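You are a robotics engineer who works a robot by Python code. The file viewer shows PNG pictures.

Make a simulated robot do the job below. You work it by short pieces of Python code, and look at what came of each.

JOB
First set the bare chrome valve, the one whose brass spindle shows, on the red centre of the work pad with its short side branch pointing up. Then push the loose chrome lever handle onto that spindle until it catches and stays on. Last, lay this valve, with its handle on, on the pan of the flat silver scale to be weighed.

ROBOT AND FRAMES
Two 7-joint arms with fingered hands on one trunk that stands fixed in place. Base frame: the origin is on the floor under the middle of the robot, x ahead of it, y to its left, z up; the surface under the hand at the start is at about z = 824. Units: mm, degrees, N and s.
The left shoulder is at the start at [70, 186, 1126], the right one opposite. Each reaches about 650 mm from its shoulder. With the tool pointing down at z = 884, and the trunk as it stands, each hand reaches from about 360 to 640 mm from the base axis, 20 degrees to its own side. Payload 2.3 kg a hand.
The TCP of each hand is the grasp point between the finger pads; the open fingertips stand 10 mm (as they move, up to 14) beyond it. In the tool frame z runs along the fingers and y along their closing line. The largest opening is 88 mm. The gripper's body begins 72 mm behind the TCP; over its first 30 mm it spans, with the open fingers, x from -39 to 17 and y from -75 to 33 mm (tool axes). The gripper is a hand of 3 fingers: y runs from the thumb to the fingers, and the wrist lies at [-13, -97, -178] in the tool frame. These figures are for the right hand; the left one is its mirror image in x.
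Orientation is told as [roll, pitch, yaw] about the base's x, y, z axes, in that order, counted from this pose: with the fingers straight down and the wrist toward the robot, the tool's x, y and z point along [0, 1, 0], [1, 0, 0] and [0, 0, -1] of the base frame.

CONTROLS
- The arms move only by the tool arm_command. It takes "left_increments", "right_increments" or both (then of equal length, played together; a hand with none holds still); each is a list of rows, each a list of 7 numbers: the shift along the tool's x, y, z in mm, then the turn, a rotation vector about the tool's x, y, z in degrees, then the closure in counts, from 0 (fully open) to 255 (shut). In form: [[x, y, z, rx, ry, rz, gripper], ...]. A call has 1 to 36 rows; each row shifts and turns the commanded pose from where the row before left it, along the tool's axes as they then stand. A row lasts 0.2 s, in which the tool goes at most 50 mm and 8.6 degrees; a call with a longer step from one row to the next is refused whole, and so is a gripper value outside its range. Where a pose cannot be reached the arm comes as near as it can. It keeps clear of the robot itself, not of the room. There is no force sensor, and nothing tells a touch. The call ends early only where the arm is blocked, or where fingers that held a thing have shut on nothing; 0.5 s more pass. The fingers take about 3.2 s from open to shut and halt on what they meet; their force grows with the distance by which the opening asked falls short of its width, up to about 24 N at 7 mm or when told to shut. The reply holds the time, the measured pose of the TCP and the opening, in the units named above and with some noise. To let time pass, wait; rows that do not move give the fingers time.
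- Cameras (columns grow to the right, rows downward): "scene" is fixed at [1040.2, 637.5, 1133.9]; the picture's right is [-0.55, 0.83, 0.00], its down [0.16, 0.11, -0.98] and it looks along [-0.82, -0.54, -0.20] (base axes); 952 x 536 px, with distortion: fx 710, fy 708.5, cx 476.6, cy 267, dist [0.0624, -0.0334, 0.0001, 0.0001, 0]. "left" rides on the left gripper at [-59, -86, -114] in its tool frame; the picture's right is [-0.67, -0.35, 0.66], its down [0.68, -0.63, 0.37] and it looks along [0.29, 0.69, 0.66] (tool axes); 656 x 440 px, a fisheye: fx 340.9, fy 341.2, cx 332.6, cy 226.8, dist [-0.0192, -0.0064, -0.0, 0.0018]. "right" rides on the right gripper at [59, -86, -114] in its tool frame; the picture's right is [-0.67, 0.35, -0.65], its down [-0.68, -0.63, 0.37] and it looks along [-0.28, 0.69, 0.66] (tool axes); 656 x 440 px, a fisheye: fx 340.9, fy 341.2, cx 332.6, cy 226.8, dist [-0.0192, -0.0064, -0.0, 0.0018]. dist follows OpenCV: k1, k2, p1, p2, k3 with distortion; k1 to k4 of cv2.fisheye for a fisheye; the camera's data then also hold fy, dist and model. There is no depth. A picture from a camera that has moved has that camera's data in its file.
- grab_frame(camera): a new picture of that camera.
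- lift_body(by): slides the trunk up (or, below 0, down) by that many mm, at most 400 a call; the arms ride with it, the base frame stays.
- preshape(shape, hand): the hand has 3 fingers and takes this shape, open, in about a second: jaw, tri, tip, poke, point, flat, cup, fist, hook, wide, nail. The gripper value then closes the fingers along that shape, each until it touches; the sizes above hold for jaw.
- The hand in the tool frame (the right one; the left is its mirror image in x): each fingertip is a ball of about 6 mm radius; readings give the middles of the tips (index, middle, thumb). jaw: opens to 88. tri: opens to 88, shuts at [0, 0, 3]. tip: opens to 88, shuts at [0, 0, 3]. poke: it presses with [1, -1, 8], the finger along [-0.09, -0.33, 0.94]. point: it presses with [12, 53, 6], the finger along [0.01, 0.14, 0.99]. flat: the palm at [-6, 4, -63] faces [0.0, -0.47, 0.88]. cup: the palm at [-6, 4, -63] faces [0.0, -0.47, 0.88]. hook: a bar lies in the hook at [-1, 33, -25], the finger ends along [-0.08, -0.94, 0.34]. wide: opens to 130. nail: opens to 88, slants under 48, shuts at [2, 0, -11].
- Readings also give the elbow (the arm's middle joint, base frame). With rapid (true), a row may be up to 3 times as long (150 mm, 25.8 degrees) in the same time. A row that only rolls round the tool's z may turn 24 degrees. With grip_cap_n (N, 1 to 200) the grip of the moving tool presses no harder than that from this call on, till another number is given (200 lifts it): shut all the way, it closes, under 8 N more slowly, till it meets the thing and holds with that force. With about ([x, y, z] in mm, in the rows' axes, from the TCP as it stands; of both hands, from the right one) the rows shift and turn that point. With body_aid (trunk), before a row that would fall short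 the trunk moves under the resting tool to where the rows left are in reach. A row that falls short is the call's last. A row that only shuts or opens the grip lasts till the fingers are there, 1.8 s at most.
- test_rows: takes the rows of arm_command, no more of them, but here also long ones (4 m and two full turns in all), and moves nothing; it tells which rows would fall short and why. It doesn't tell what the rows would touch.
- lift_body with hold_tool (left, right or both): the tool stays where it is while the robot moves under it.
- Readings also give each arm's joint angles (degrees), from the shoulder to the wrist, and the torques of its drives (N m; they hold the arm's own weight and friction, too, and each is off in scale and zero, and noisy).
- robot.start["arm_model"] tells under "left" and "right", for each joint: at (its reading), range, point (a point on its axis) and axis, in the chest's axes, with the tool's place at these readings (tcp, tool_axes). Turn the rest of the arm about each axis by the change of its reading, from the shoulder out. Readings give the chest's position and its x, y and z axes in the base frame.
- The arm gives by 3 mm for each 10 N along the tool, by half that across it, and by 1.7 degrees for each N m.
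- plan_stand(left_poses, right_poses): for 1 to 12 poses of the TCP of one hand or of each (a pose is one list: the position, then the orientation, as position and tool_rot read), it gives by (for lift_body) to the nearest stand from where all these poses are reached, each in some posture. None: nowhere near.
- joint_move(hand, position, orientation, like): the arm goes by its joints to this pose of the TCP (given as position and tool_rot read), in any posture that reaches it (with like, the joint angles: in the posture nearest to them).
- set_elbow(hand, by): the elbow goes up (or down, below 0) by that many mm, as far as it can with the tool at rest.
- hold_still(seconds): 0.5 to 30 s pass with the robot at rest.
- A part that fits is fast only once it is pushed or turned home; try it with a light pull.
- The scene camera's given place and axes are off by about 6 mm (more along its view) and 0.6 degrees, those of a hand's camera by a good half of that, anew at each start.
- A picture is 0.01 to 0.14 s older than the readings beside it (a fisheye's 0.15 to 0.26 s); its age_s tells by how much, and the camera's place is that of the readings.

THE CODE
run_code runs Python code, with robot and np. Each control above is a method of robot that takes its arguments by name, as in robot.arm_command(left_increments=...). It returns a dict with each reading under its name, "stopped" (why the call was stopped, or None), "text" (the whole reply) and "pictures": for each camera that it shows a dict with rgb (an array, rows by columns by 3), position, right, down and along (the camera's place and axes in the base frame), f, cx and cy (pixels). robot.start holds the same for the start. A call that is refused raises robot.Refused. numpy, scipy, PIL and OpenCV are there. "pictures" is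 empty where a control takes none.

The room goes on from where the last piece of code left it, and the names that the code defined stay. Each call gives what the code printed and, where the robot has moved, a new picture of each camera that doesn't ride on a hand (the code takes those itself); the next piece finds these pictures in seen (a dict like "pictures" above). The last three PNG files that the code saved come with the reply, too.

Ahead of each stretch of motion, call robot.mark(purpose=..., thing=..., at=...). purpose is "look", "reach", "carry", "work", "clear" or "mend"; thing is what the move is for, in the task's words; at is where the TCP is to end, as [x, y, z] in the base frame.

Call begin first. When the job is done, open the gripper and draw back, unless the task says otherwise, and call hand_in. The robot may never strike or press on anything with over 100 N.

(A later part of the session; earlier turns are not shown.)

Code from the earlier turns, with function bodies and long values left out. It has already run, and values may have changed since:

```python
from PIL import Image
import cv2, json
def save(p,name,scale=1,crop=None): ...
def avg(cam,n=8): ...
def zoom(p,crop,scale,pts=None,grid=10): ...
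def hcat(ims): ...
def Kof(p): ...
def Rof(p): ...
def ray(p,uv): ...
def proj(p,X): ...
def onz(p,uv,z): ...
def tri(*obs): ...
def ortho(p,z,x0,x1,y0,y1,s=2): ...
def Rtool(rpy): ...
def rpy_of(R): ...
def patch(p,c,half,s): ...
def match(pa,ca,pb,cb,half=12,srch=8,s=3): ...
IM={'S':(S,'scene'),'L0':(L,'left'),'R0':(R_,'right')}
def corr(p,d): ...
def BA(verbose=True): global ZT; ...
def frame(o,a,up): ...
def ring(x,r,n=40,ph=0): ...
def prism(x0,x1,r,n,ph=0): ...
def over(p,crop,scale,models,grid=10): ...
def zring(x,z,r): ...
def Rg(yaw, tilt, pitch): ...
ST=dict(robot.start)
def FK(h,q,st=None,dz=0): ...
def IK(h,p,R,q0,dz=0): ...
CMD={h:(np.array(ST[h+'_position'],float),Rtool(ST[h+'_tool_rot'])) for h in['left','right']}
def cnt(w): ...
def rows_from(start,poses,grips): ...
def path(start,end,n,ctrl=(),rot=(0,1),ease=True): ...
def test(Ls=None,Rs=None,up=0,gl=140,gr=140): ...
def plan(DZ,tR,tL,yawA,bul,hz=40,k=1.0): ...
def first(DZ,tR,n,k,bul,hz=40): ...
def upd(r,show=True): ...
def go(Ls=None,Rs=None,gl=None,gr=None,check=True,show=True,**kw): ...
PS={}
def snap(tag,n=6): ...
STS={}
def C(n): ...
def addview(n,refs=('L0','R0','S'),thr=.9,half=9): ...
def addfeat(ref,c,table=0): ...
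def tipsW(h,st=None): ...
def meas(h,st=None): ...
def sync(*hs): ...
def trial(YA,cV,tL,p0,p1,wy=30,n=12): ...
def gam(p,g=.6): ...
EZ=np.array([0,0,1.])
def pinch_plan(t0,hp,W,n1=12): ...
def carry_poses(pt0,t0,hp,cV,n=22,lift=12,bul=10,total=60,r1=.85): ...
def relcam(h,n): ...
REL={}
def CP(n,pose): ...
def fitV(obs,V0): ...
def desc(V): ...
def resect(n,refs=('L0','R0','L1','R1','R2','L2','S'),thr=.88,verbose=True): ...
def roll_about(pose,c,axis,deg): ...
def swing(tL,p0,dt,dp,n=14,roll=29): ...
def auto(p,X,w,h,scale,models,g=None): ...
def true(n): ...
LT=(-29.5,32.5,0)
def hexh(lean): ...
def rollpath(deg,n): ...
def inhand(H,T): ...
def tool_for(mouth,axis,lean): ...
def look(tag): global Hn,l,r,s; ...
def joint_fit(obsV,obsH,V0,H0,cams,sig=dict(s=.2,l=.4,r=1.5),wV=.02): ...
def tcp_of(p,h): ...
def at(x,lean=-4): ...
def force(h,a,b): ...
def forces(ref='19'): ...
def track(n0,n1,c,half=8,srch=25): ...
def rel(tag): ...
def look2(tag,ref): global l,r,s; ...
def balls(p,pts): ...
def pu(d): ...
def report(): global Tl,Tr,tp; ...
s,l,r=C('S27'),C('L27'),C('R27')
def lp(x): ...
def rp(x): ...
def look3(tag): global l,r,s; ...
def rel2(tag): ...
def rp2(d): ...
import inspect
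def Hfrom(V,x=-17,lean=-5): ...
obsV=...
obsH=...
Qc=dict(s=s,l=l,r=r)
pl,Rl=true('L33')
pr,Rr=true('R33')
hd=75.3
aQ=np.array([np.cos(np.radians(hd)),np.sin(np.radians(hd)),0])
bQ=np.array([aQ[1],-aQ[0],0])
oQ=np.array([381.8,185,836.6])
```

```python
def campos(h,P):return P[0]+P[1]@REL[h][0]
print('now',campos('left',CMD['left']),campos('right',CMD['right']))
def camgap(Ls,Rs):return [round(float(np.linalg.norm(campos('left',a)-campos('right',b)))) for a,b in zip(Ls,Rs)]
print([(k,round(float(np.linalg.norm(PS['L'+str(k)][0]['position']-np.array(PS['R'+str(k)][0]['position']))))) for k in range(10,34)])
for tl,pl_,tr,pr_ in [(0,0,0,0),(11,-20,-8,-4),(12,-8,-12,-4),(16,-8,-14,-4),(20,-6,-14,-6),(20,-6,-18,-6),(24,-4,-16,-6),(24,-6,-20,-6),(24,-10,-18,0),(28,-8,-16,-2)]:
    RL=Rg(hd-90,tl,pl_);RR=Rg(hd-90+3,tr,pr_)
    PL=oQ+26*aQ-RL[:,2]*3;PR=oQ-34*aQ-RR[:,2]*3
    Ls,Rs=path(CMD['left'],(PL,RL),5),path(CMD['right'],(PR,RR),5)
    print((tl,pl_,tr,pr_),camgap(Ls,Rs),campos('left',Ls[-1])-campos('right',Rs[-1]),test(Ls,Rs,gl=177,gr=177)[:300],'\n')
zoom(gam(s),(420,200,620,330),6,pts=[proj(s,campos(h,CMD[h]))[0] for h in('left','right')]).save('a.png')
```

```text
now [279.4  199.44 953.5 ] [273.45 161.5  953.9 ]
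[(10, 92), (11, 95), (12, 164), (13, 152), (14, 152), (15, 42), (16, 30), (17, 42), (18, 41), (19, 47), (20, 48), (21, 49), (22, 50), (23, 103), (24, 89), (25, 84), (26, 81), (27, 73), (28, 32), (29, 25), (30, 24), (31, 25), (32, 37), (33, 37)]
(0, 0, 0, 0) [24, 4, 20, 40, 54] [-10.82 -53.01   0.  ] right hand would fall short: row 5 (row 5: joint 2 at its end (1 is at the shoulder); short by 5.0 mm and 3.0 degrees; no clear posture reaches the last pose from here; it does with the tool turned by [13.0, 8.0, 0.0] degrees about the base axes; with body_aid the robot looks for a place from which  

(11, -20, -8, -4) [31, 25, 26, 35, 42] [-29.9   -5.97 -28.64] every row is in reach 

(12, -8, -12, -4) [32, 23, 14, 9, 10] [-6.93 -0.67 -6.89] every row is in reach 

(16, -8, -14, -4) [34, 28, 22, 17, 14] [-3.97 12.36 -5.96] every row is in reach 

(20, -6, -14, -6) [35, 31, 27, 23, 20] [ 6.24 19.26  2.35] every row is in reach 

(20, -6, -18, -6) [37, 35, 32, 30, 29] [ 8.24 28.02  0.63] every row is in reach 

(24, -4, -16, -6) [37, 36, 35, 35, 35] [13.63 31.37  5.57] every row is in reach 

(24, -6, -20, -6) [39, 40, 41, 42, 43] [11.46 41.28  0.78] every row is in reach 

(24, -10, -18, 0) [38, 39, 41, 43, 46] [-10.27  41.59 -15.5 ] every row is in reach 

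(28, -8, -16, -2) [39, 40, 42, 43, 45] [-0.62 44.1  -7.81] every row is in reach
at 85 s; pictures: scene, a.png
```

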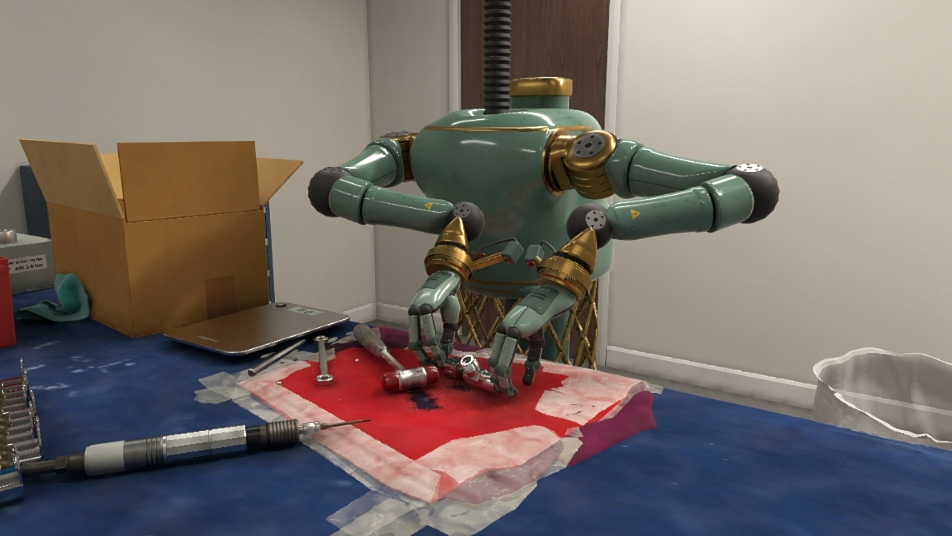

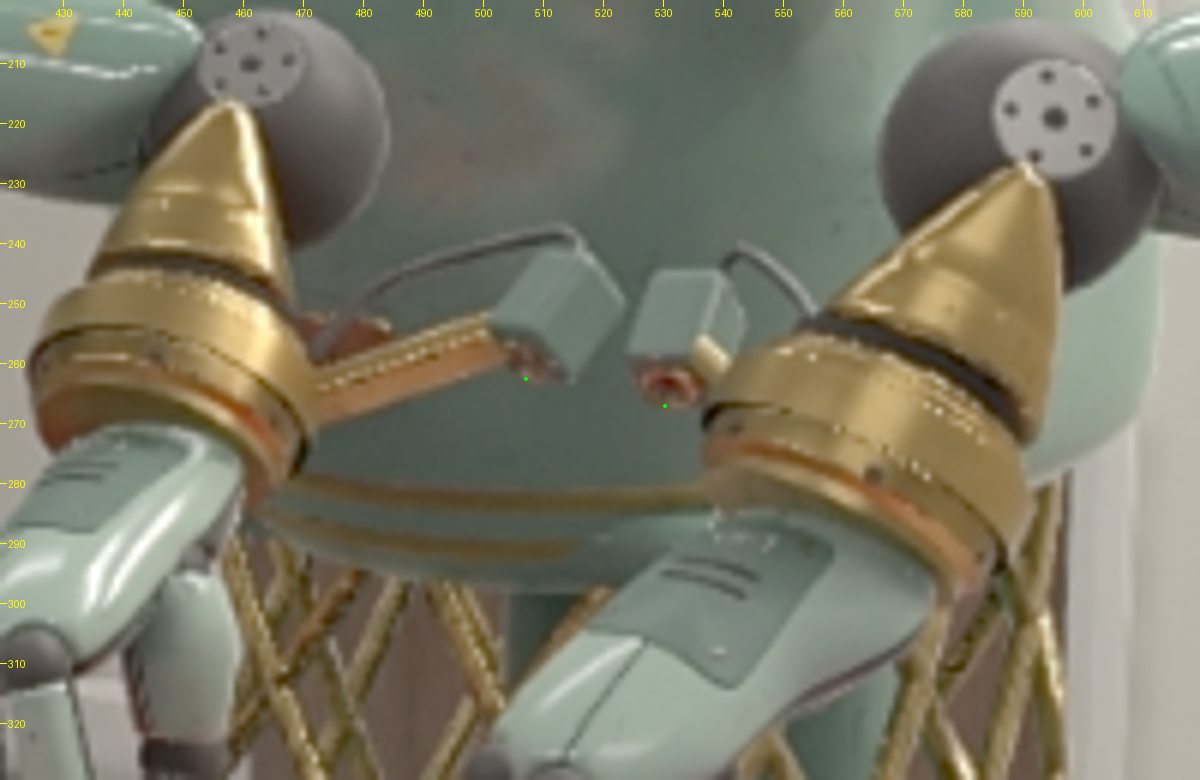

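```python
RL=Rg(hd-90,26,-8);RR=Rg(hd-90+1,-16,-2)
PL=oQ+26*aQ-RL[:,2]*3+[0,0,.5];PR=oQ-34*aQ-RR[:,2]*3+[0,0,1.0]
def W(x,b,z=0):return oQ+x*aQ+b*bQ+z*EZ
def loc(X):return np.array([(X-oQ)@aQ,(X-oQ)@bQ,(X-oQ)[...,2]]).T
Ls=path(CMD['left'],(PL,RL),12,ctrl=[W(58,-14,3),W(54,4,4)],rot=(.1,.85))
Rs=path(CMD['right'],(PR,RR),12,ctrl=[CMD['right'][0]-5*aQ+36*EZ,PR+36*EZ-2*bQ],rot=(0,.7))
print(camgap(Ls,Rs),test(Ls,Rs,gl=177,gr=177))
tl_=np.array(ST['left_fingertips']);
for i,(a,b) in enumerate(zip(Ls,Rs)):
    w=min(28,(i+1)*5.5)/2+6
    tr_=np.array([[5,w,3],[-9,w,3],[0,-w,2]])
    print(loc(a[0]+tl_@a[1].T).round(0).tolist(),loc(b[0]+tr_@b[1].T).round(0).tolist())
```

```text
[40, 43, 49, 54, 58, 59, 59, 57, 55, 50, 43, 38] every row is in reach
[[45.0, 2.0, -0.0], [61.0, -2.0, -2.0], [48.0, -39.0, -1.0]] [[-57.0, 11.0, 7.0], [-70.0, 14.0, 3.0], [-65.0, -5.0, 5.0]]
[[47.0, 4.0, -0.0], [63.0, 0.0, -2.0], [49.0, -37.0, -1.0]] [[-56.0, 14.0, 13.0], [-70.0, 16.0, 10.0], [-65.0, -8.0, 11.0]]
[[48.0, 6.0, 1.0], [63.0, 3.0, -2.0], [51.0, -35.0, -1.0]] [[-55.0, 16.0, 19.0], [-68.0, 18.0, 16.0], [-63.0, -11.0, 17.0]]
[[48.0, 8.0, 2.0], [63.0, 6.0, -1.0], [51.0, -32.0, -1.0]] [[-52.0, 19.0, 25.0], [-65.0, 20.0, 21.0], [-61.0, -15.0, 22.0]]
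[[47.0, 11.0, 3.0], [63.0, 9.0, -1.0], [51.0, -29.0, -1.0]] [[-48.0, 21.0, 28.0], [-62.0, 22.0, 25.0], [-57.0, -18.0, 25.0]]
[[45.0, 14.0, 4.0], [60.0, 12.0, -1.0], [50.0, -26.0, -1.0]] [[-44.0, 21.0, 30.0], [-58.0, 22.0, 26.0], [-52.0, -19.0, 27.0]]
[[42.0, 17.0, 5.0], [57.0, 15.0, -1.0], [48.0, -23.0, -1.0]] [[-40.0, 20.0, 28.0], [-53.0, 21.0, 25.0], [-46.0, -20.0, 26.0]]
[[38.0, 19.0, 5.0], [53.0, 18.0, -1.0], [44.0, -21.0, -1.0]] [[-36.0, 20.0, 25.0], [-49.0, 20.0, 21.0], [-42.0, -20.0, 23.0]]
[[33.0, 20.0, 6.0], [48.0, 19.0, -1.0], [40.0, -19.0, -1.0]] [[-32.0, 19.0, 20.0], [-46.0, 20.0, 17.0], [-38.0, -20.0, 19.0]]
[[28.0, 20.0, 6.0], [43.0, 20.0, -1.0], [35.0, -19.0, -2.0]] [[-30.0, 19.0, 14.0], [-44.0, 20.0, 11.0], [-36.0, -20.0, 13.0]]
[[23.0, 20.0, 6.0], [38.0, 20.0, -1.0], [31.0, -19.0, -2.0]] [[-29.0, 20.0, 8.0], [-43.0, 20.0, 4.0], [-35.0, -20.0, 7.0]]
[[19.0, 20.0, 6.0], [34.0, 19.0, -1.0], [27.0, -20.0, -2.0]] [[-29.0, 20.0, 3.0], [-42.0, 20.0, -1.0], [-35.0, -20.0, 1.0]]
at 85 s; pictures: scene
```

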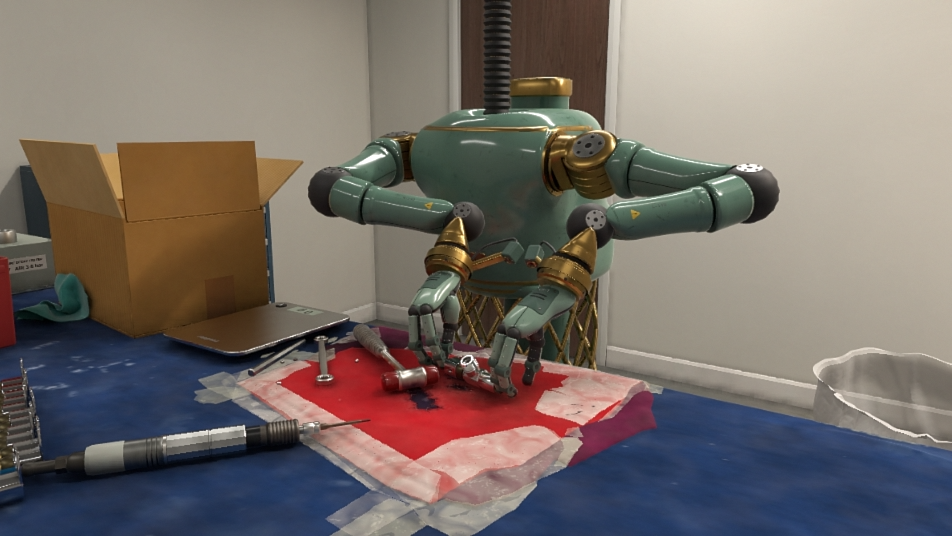

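```python
RL=Rg(hd-90,26,-7)
PL=oQ+27.5*aQ-RL[:,2]*3+[0,0,-.3]
Ls=path(CMD['left'],(PL,RL),11,ctrl=[W(58,-14,3),W(55,4,3)],rot=(.1,.85))
Rs=path(CMD['right'],(PR,RR),11,ctrl=[CMD['right'][0]-5*aQ+34*EZ,PR+34*EZ-2*bQ],rot=(0,.7))
print(camgap(Ls,Rs))
robot.mark(purpose='reach',thing='valve pipe and lever handle hub, for the check pull',at=PR.round(1).tolist())
go(Ls+[Ls[-1]],Rs+[Rs[-1]],gl=177,gr=cnt(27))
look3('34')
for h in('left','right'):
    p,R=true(h[0].upper()+'34');print(h,loc(p+np.array(ST[h+'_fingertips'])@R.T).round(1))
```

```text
[40, 44, 50, 55, 58, 59, 57, 55, 52, 44, 38]
t 89.0 stopped None chest [2.8, 3.5, 1072.1]
left [388.7, 212.4, 837.7] [-25.9, -6.3, -14.6] w 28.2 err [-0.09 -0.56 -1.28] [0.27 0.65 0.11] 
   q [45.1, 82.1, 116.0, 112.6, -84.1, -27.3, 10.8] tq [3.68, 3.53, 2.9, 1.0, 0.06, 0.36, 0.03] 
   tips [[-4.6, 19.7, 3.4], [9.2, 18.8, 3.4], [0.4, -19.7, 2.3]]
right [371.9, 152.2, 840.7] [15.9, -1.8, -13.7] w 26.1 err [-0.98  0.87  0.22] [-0.05  0.22 -0.  ] 
   q [79.9, -17.3, 82.0, 83.9, -140.5, -90.0, 123.5] tq [4.75, -0.72, 2.34, 0.37, -0.36, 0.21, 0.02] 
   tips [[5.5, 19.8, 2.8], [-8.2, 20.0, 3.0], [0.3, -19.6, 3.3]]
{"left joints allow a turn about the tool's z of": [0.0, 0.0], "right joints allow a turn about the tool's z of": [10.0, -140.0]}
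L34 5 [ 0.02 -0.41 -0.95 -0.04  0.04 -0.12] rms px 0.49281884610192933
R34 6 [ 0.04  0.16 -0.67 -0.14 -0.01 -0.02] rms px 0.4175548958512254
[-0.1  -0.59 -1.03] [ 0.08 -0.13  0.01]
left [[ 22.6  19.4   2.4]
 [ 35.   19.2  -3.7]
 [ 27.6 -19.6  -3. ]]
right [[-28.6  19.8   3.3]
 [-41.7  20.3  -0.6]
 [-34.  -19.5   0.2]]
at 89 s; pictures: scene, a.png, b.png
```

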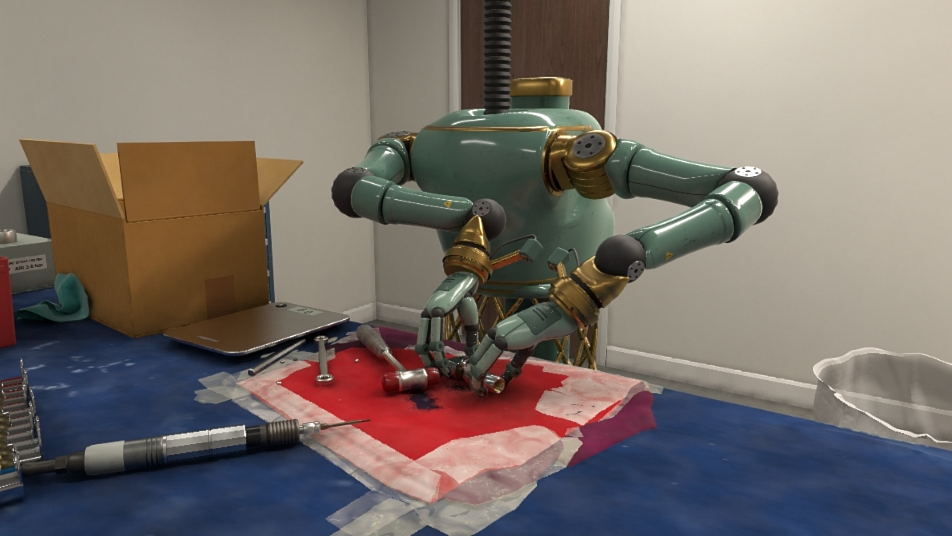

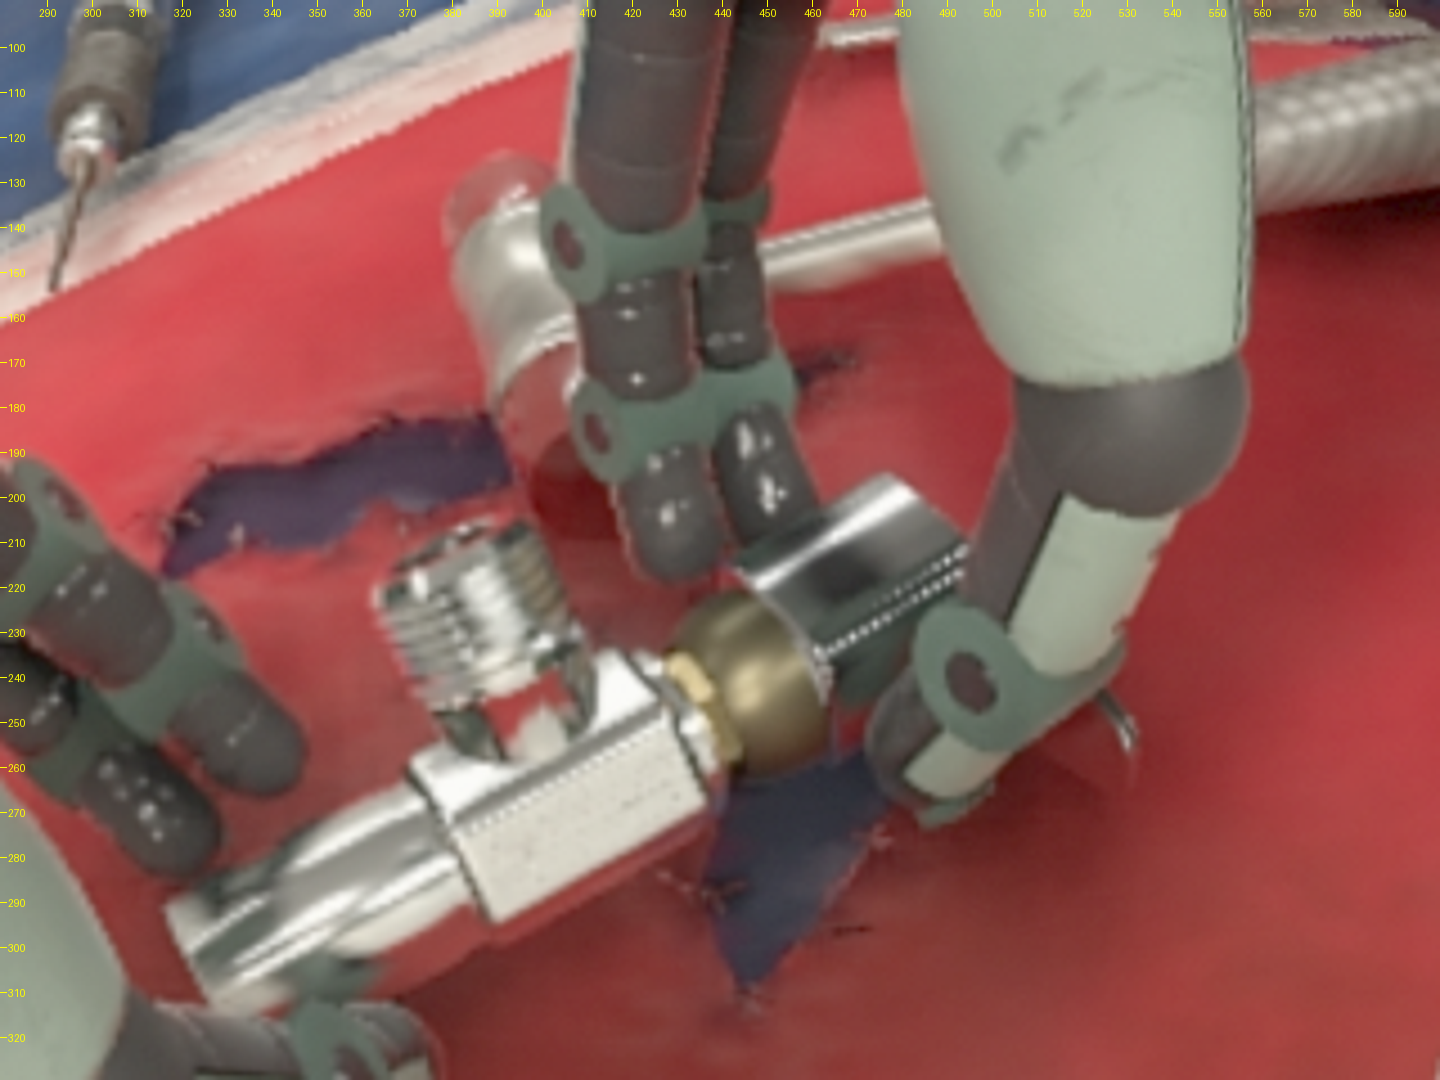

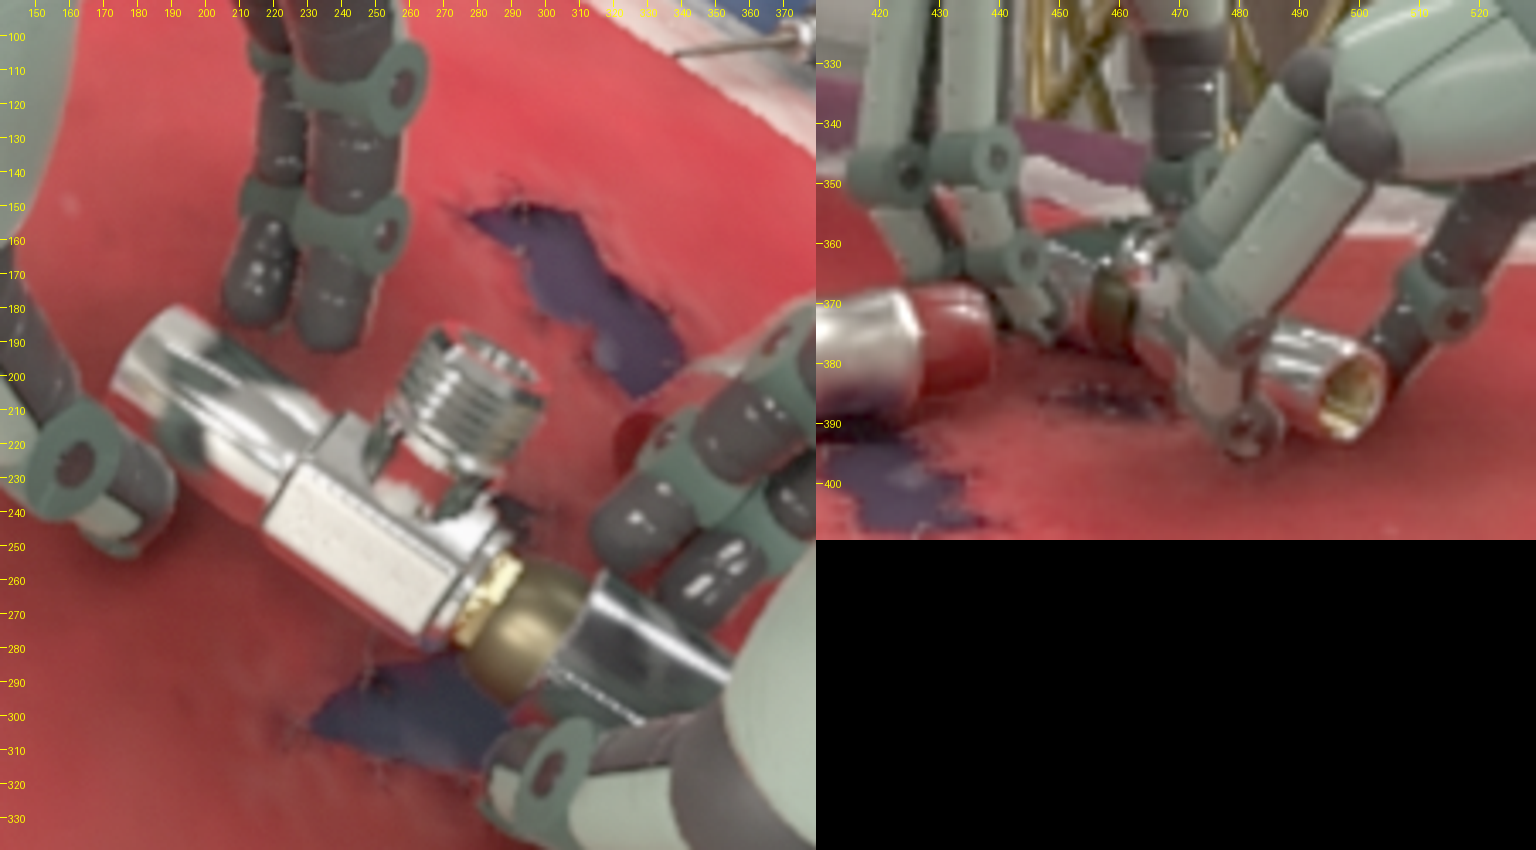

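```python
robot.mark(purpose='work',thing='lever handle: light pull to check that it has caught',at=(PR-3.5*aQ).round(1).tolist())
PL2=PL+[0,0,1.3]
go([(PL2,RL)]*5,[(PR,RR)]*5,gl=255,gr=255,grip_cap_n=10)
snap('35',3)
Rs=path(CMD['right'],(PR-3.5*aQ,RR),4)
go([(PL2,RL)]*6,Rs+[Rs[-1]]*2)
look3('36');resect('L35');resect('R35')
forces('35');forces('34')
hcat([zoom(gam(C('R'+t)),(150,150,380,350),3.4) for t in('35','36')]).save('a.png')
hcat([zoom(gam(C('L'+t)),(300,160,540,350),3.3) for t in('35','36')]).save('b.png')
```

```text
t 90.9 stopped None chest [4.3, 4.3, 1070.9]
left [388.0, 214.4, 838.0] [-26.1, -6.1, -14.7] w 16.6 err [-0.79  1.44 -2.28] [ 0.13  0.9  -0.01] 
   q [45.2, 82.5, 116.0, 113.2, -84.2, -27.2, 11.1] tq [3.74, 3.4, 3.11, 0.35, -0.07, 0.41, 0.0] 
   tips [[-5.4, 12.2, 3.2], [8.9, 12.2, 2.8], [0.4, -14.6, 1.2]]
right [373.9, 151.9, 839.5] [15.9, -1.8, -13.7] w 15.9 err [ 1.02  0.57 -0.98] [-0.05  0.22 -0.  ] 
   q [79.9, -17.0, 82.0, 84.3, -140.5, -90.0, 123.6] tq [5.62, -0.35, 2.68, 0.38, -0.34, -0.31, -0.02] 
   tips [[5.3, 14.6, 3.2], [-10.1, 15.3, 3.0], [0.0, -14.6, 2.8]]
{"left joints allow a turn about the tool's z of": [0.0, 0.0], "right joints allow a turn about the tool's z of": [10.0, -140.0]}
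t 92.3 stopped None chest [4.2, 4.3, 1070.8]
left [388.4, 212.6, 839.3] [-26.1, -6.1, -14.7] w 15.7 err [-0.39 -0.36 -0.98] [ 0.13  0.9  -0.01] 
   q [45.2, 82.5, 116.0, 113.3, -84.4, -27.2, 11.3] tq [3.95, 5.09, 3.13, -0.72, -0.25, 0.24, -0.16] 
   tips [[-5.4, 12.2, 3.2], [8.8, 12.8, 3.4], [-0.2, -14.4, 2.0]]
right [372.2, 148.7, 840.2] [16.0, -1.6, -13.6] w 16.1 err [ 0.21  0.75 -0.28] [0.09 0.39 0.1 ] 
   q [78.9, -16.0, 83.0, 85.8, -141.7, -91.1, 123.1] tq [5.15, 0.23, 2.2, 0.18, -0.25, -0.81, -0.05] 
   tips [[5.3, 14.6, 3.2], [-10.1, 15.3, 3.0], [1.1, -14.2, 2.3]]
{"left joints allow a turn about the tool's z of": [0.0, 0.0], "right joints allow a turn about the tool's z of": [10.0, -150.0]}
L36 5 [-0.46 -0.01  0.17  0.02  0.03 -0.05] rms px 0.4420690460850071
R36 8 [ 1.71 -0.01  0.23 -0.11 -0.07 -0.05] rms px 0.4415562823415612
[-0.38 -1.33 -1.62] [ 0.93  0.24 -0.04]
L35 5 [-0.15 -0.02 -0.05  0.01  0.01 -0.04] rms px 0.19379228118919853
R35 6 [ 0.05 -0.4  -0.54 -0.12 -0.03  0.02] rms px 0.4556614404768489
force by hands (along, ahead, up): R [-2.35  0.61 -0.13] L [ 3.59 -2.4   1.23]
force by hands (along, ahead, up): R [-5.87  0.01  3.29] L [ 4.62 -1.31  0.52]
at 92 s; pictures: scene, a.png, b.png
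```

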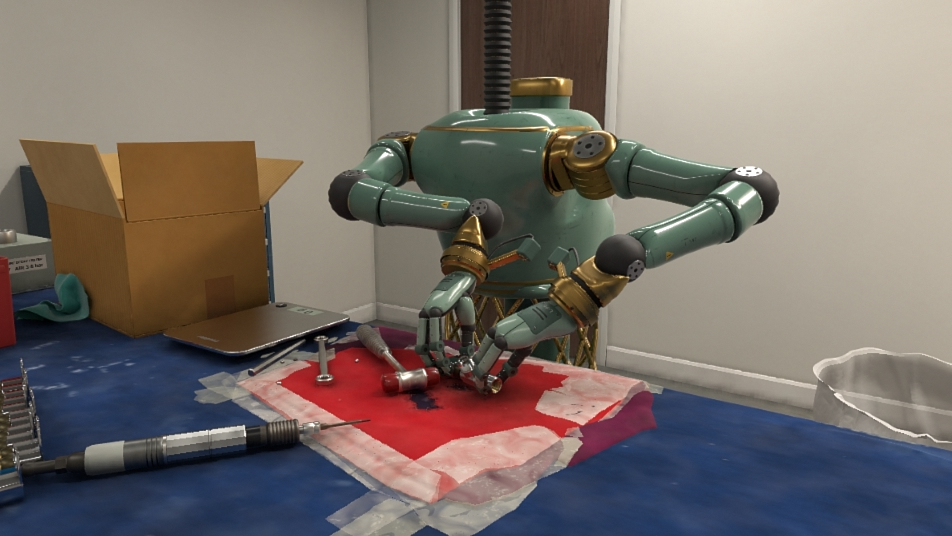

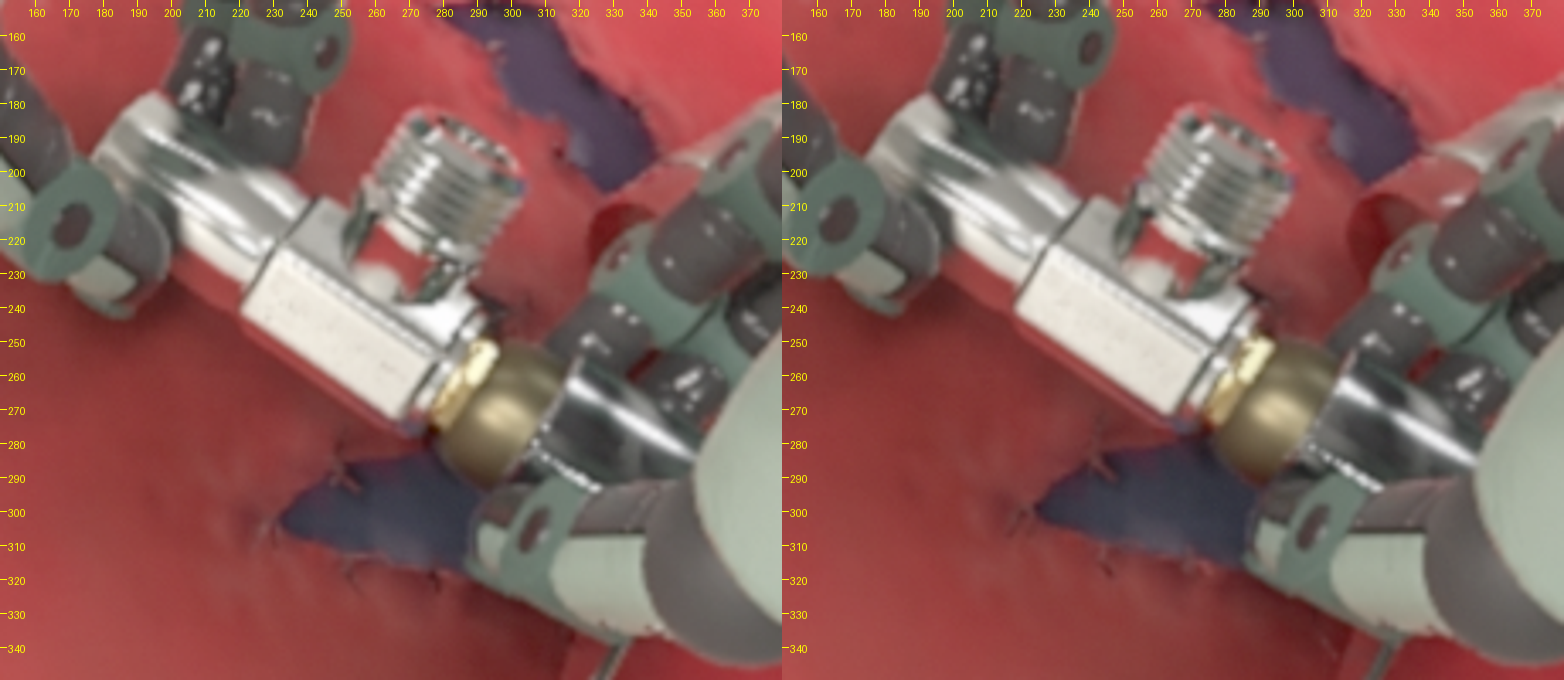

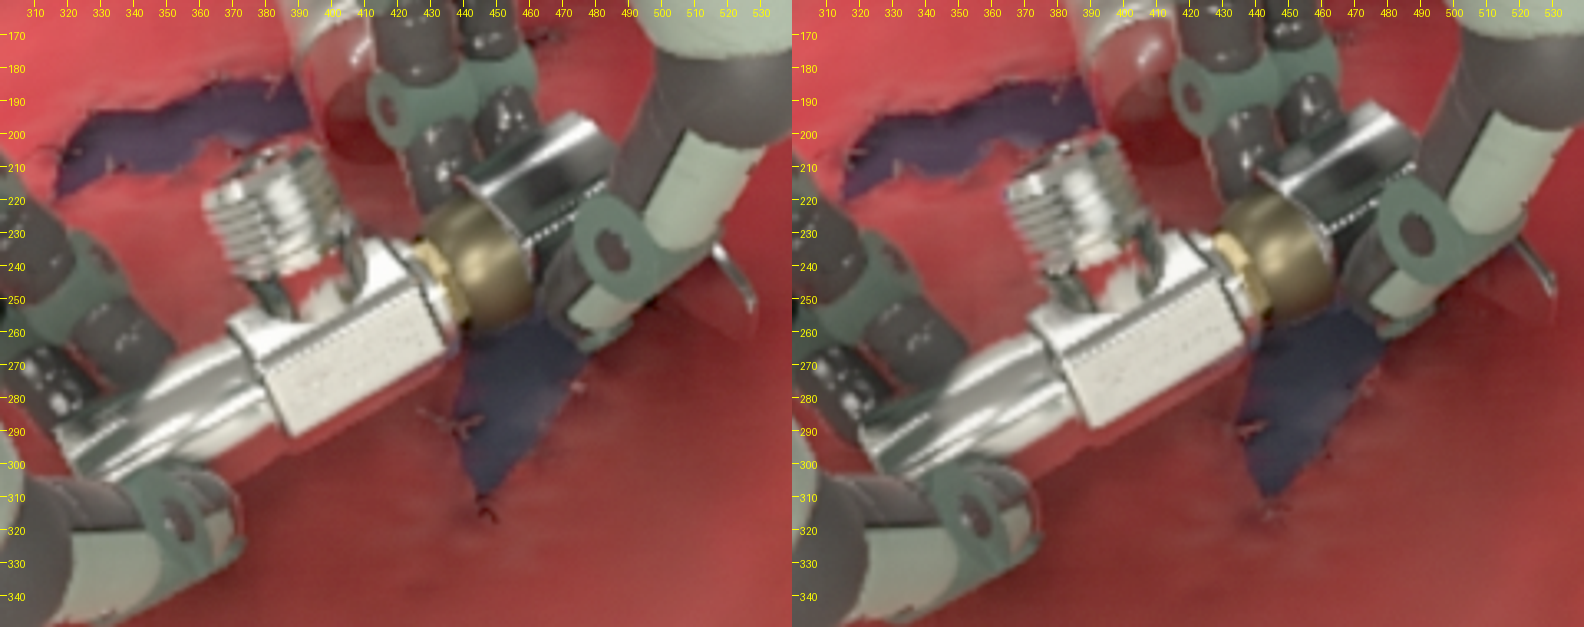

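```python
def shift(A,B,box):
    x0,y0,x1,y1=box;k=8
    a=cv2.resize(A['rgb'][y0:y1,x0:x1],None,fx=k,fy=k,interpolation=cv2.INTER_CUBIC);b=cv2.resize(B['rgb'][y0-8:y1+8,x0-8:x1+8],None,fx=k,fy=k,interpolation=cv2.INTER_CUBIC)
    m=cv2.matchTemplate(b,a,cv2.TM_CCOEFF_NORMED);_,v,_,p=cv2.minMaxLoc(m);return (np.array(p)/k-8),round(v,2)
print('L body',shift(C('L35'),C('L36'),(405,240,430,270)),'collar',shift(C('L35'),C('L36'),(437,215,462,250)),'hub',shift(C('L35'),C('L36'),(462,190,484,210)))
print('R body',shift(C('R35'),C('R36'),(255,240,280,275)),'collar',shift(C('R35'),C('R36'),(295,258,325,285)))
hcat([ortho(gam(C(n)),839,220,540,-340,-80,2) for n in('S','R0','R1')]).save('a.png')
hcat([Image.fromarray(gam(C(n))['rgb']) for n in('R0','R1')]).save('b.png')
print([ (n,C(n)['position']) for n in('R0','R1','R2','L0')])
```

```text
L body (array([ 2.  , -2.38]), 0.98) collar (array([ 2.25, -1.88]), 0.9) hub (array([ 2.75, -2.25]), 0.97)
R body (array([-2.62, -0.88]), 0.98) collar (array([-3.,  0.]), 0.93)
[('R0', array([ 349.73,   91.75, 1156.33])), ('R1', array([ 350.42,   92.26, 1102.36])), ('R2', array([326.28,  78.92, 992.49])), ('L0', array([ 191.84,  302.81, 1227.69]))]
at 92 s; pictures: a.png, b.png
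```

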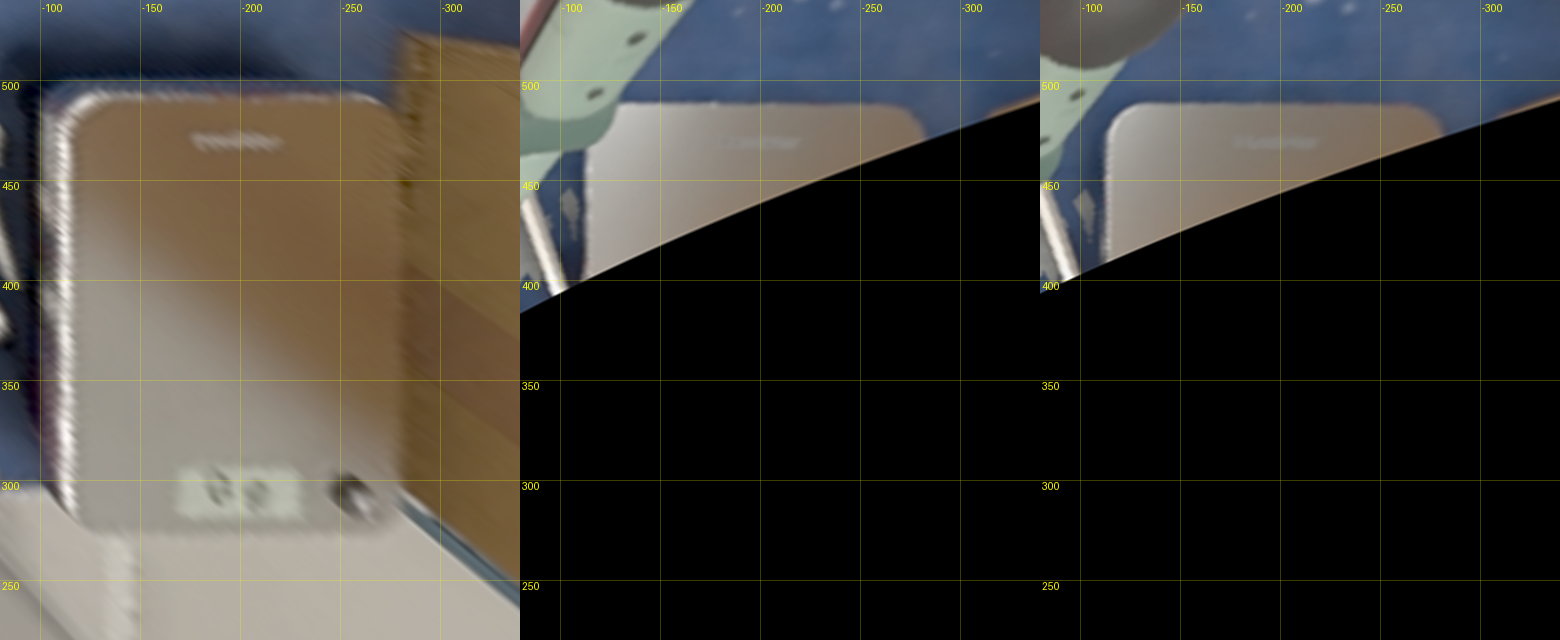

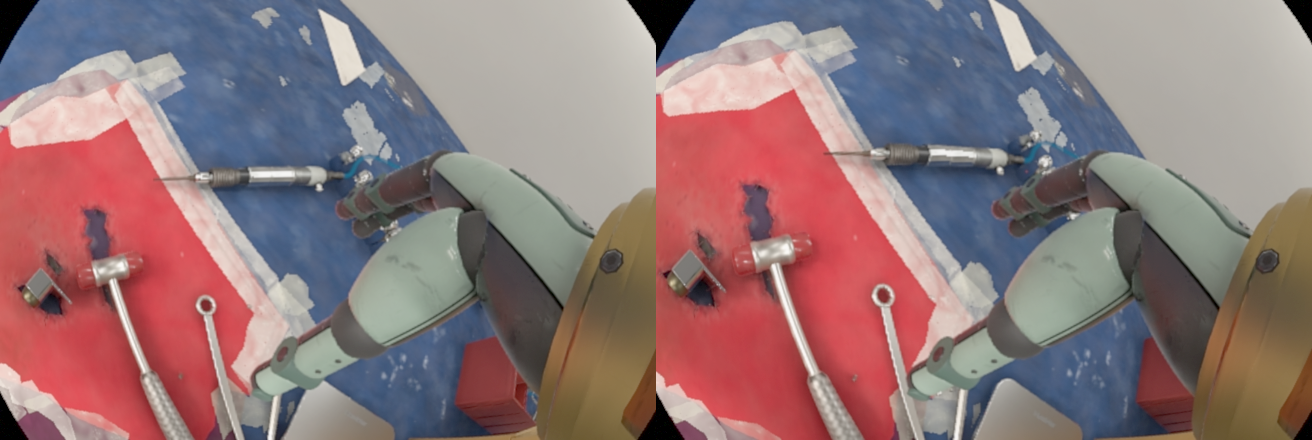

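```python
hcat([zoom(gam(C('S'+t)),(485,225,565,285),5) for t in('28','29','30','31')]).save('a.png')
for t in('27','28','29','30','31','32'):
    st=STS[t];print(t,st['left_fingertips'][0],st['right_fingertips'][0],force('right',STS['27'],st).round(1),force('left',STS['27'],st).round(1),(np.array(C('L'+t)['position'])-C('R'+t)['position']).round(1))
ims=[]
for t in('28','29','30','31','32','36'):
    c=C('L'+t);ims.append(auto(c,W(-17,0),32,40,4,[]))
hcat(ims).save('b.png')
hcat([Image.fromarray(gam(C(n))['rgb']) for n in('L0','L1')]).save('c.png')
```

```text
27 [-5.2, 18.9, 3.3] [5.0, 2.4, 3.4] [0. 0. 0.] [0. 0. 0.] [15.4 72.7 -1.8]
28 [-4.5, 19.9, 4.6] [5.8, 1.4, 2.8] [ 4.2  0.9 -0.1] [-4.3 -0.  -0.7] [ 4.5 35.6  2. ]
29 [-3.9, 20.1, 4.2] [4.2, -1.7, 1.4] [11.9 -0.1 -0.8] [-11.3   0.4  -0.9] [ 3.3 31.   3.1]
30 [-4.4, 19.3, 3.0] [4.6, -4.2, -0.1] [19.4 -0.   0.4] [-21.   -1.5   1.6] [ 2.9 27.6  2.7]
31 [-4.8, 19.3, 3.9] [3.8, -7.8, -3.3] [27.2  0.6 -1.1] [-31.7  -2.4  -0.2] [ 2.6 27.1  3. ]
32 [-7.1, 20.2, 3.4] [7.9, 2.5, 1.8] [0.6 1.  0.3] [-0.3  0.2 -0.2] [ 5.3 41.2  1.5]
at 92 s; pictures: a.png, b.png, c.png
```

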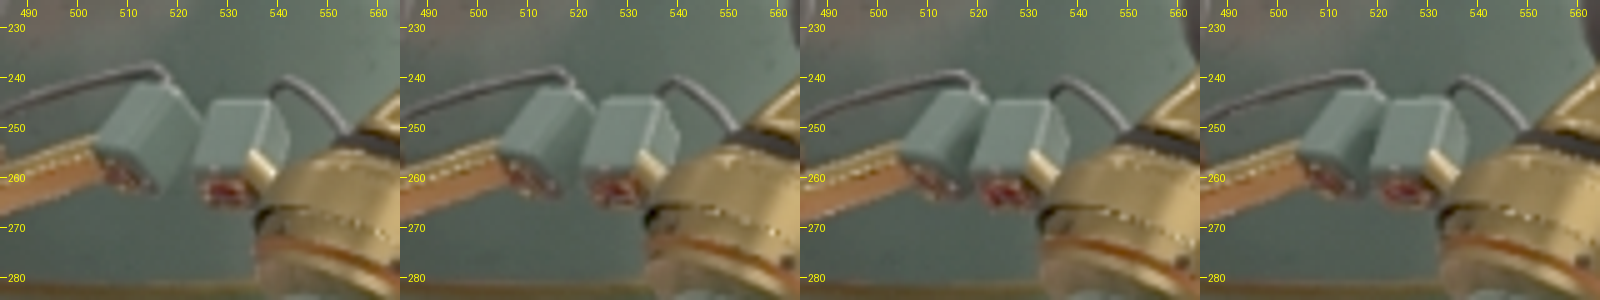

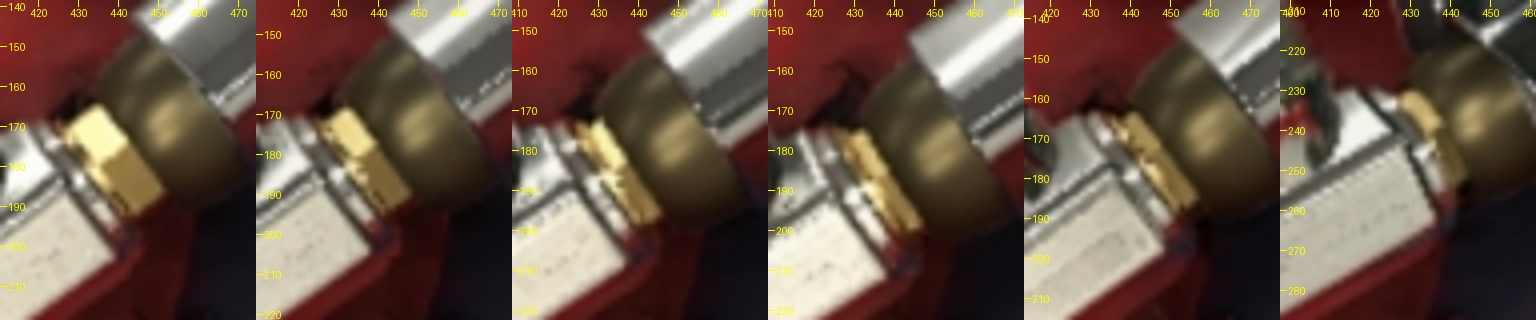

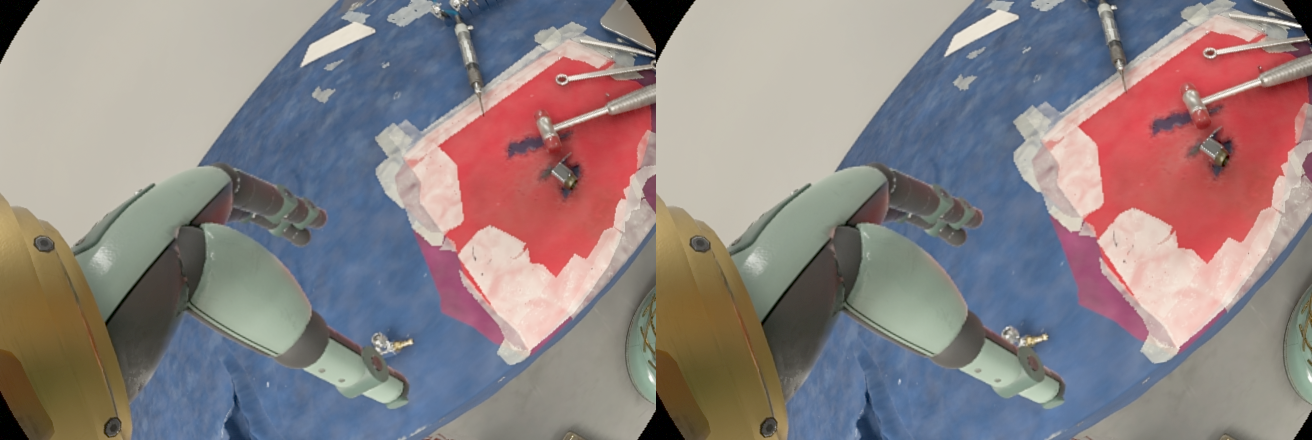

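```python
zoom(gam(s),(0,120,340,360),4.4,grid=20).save('a.png')
A=onz(s,(134,337),822);print('base corner',A, onz(s,(160,332.5),822), onz(s,(90,319),822))
t=robot.test_rows(right_increments=[[0,0,-10,0,0,0,177]]);print({k:v for k,v in t.items() if k!='pictures'})
print(FK('right',ST['right_joint angles'])[2],ST['right_elbow'])
```

```text
base corner [ 491.05 -338.96  822.  ] [ 457.29 -328.68  822.  ] [ 474.88 -485.73  822.  ]
{'stopped': None, 'text': 'every row is in reach\nright fingertips at the last pose, as now bent (base frame): [[386.0, 147.0, 849.0], [384.0, 133.0, 845.0], [358.0, 150.0, 847.0]]', 'every row is in reach': '', 'right fingertips at the last pose, as now bent (base frame)': [[386.0, 147.0, 849.0], [384.0, 133.0, 845.0], [358.0, 150.0, 847.0]]}
[[  70.   -130.2  1070.72]
 [  70.01 -183.9  1070.82]
 [ 134.79 -164.97 1058.05]
 [ 279.06  -98.93 1026.75]
 [ 286.24  -28.58 1017.  ]
 [ 254.37  111.01 1005.29]
 [ 290.71  114.79  964.17]] [280.5, -103.3, 1029.1]
at 92 s; pictures: scene, a.png
```

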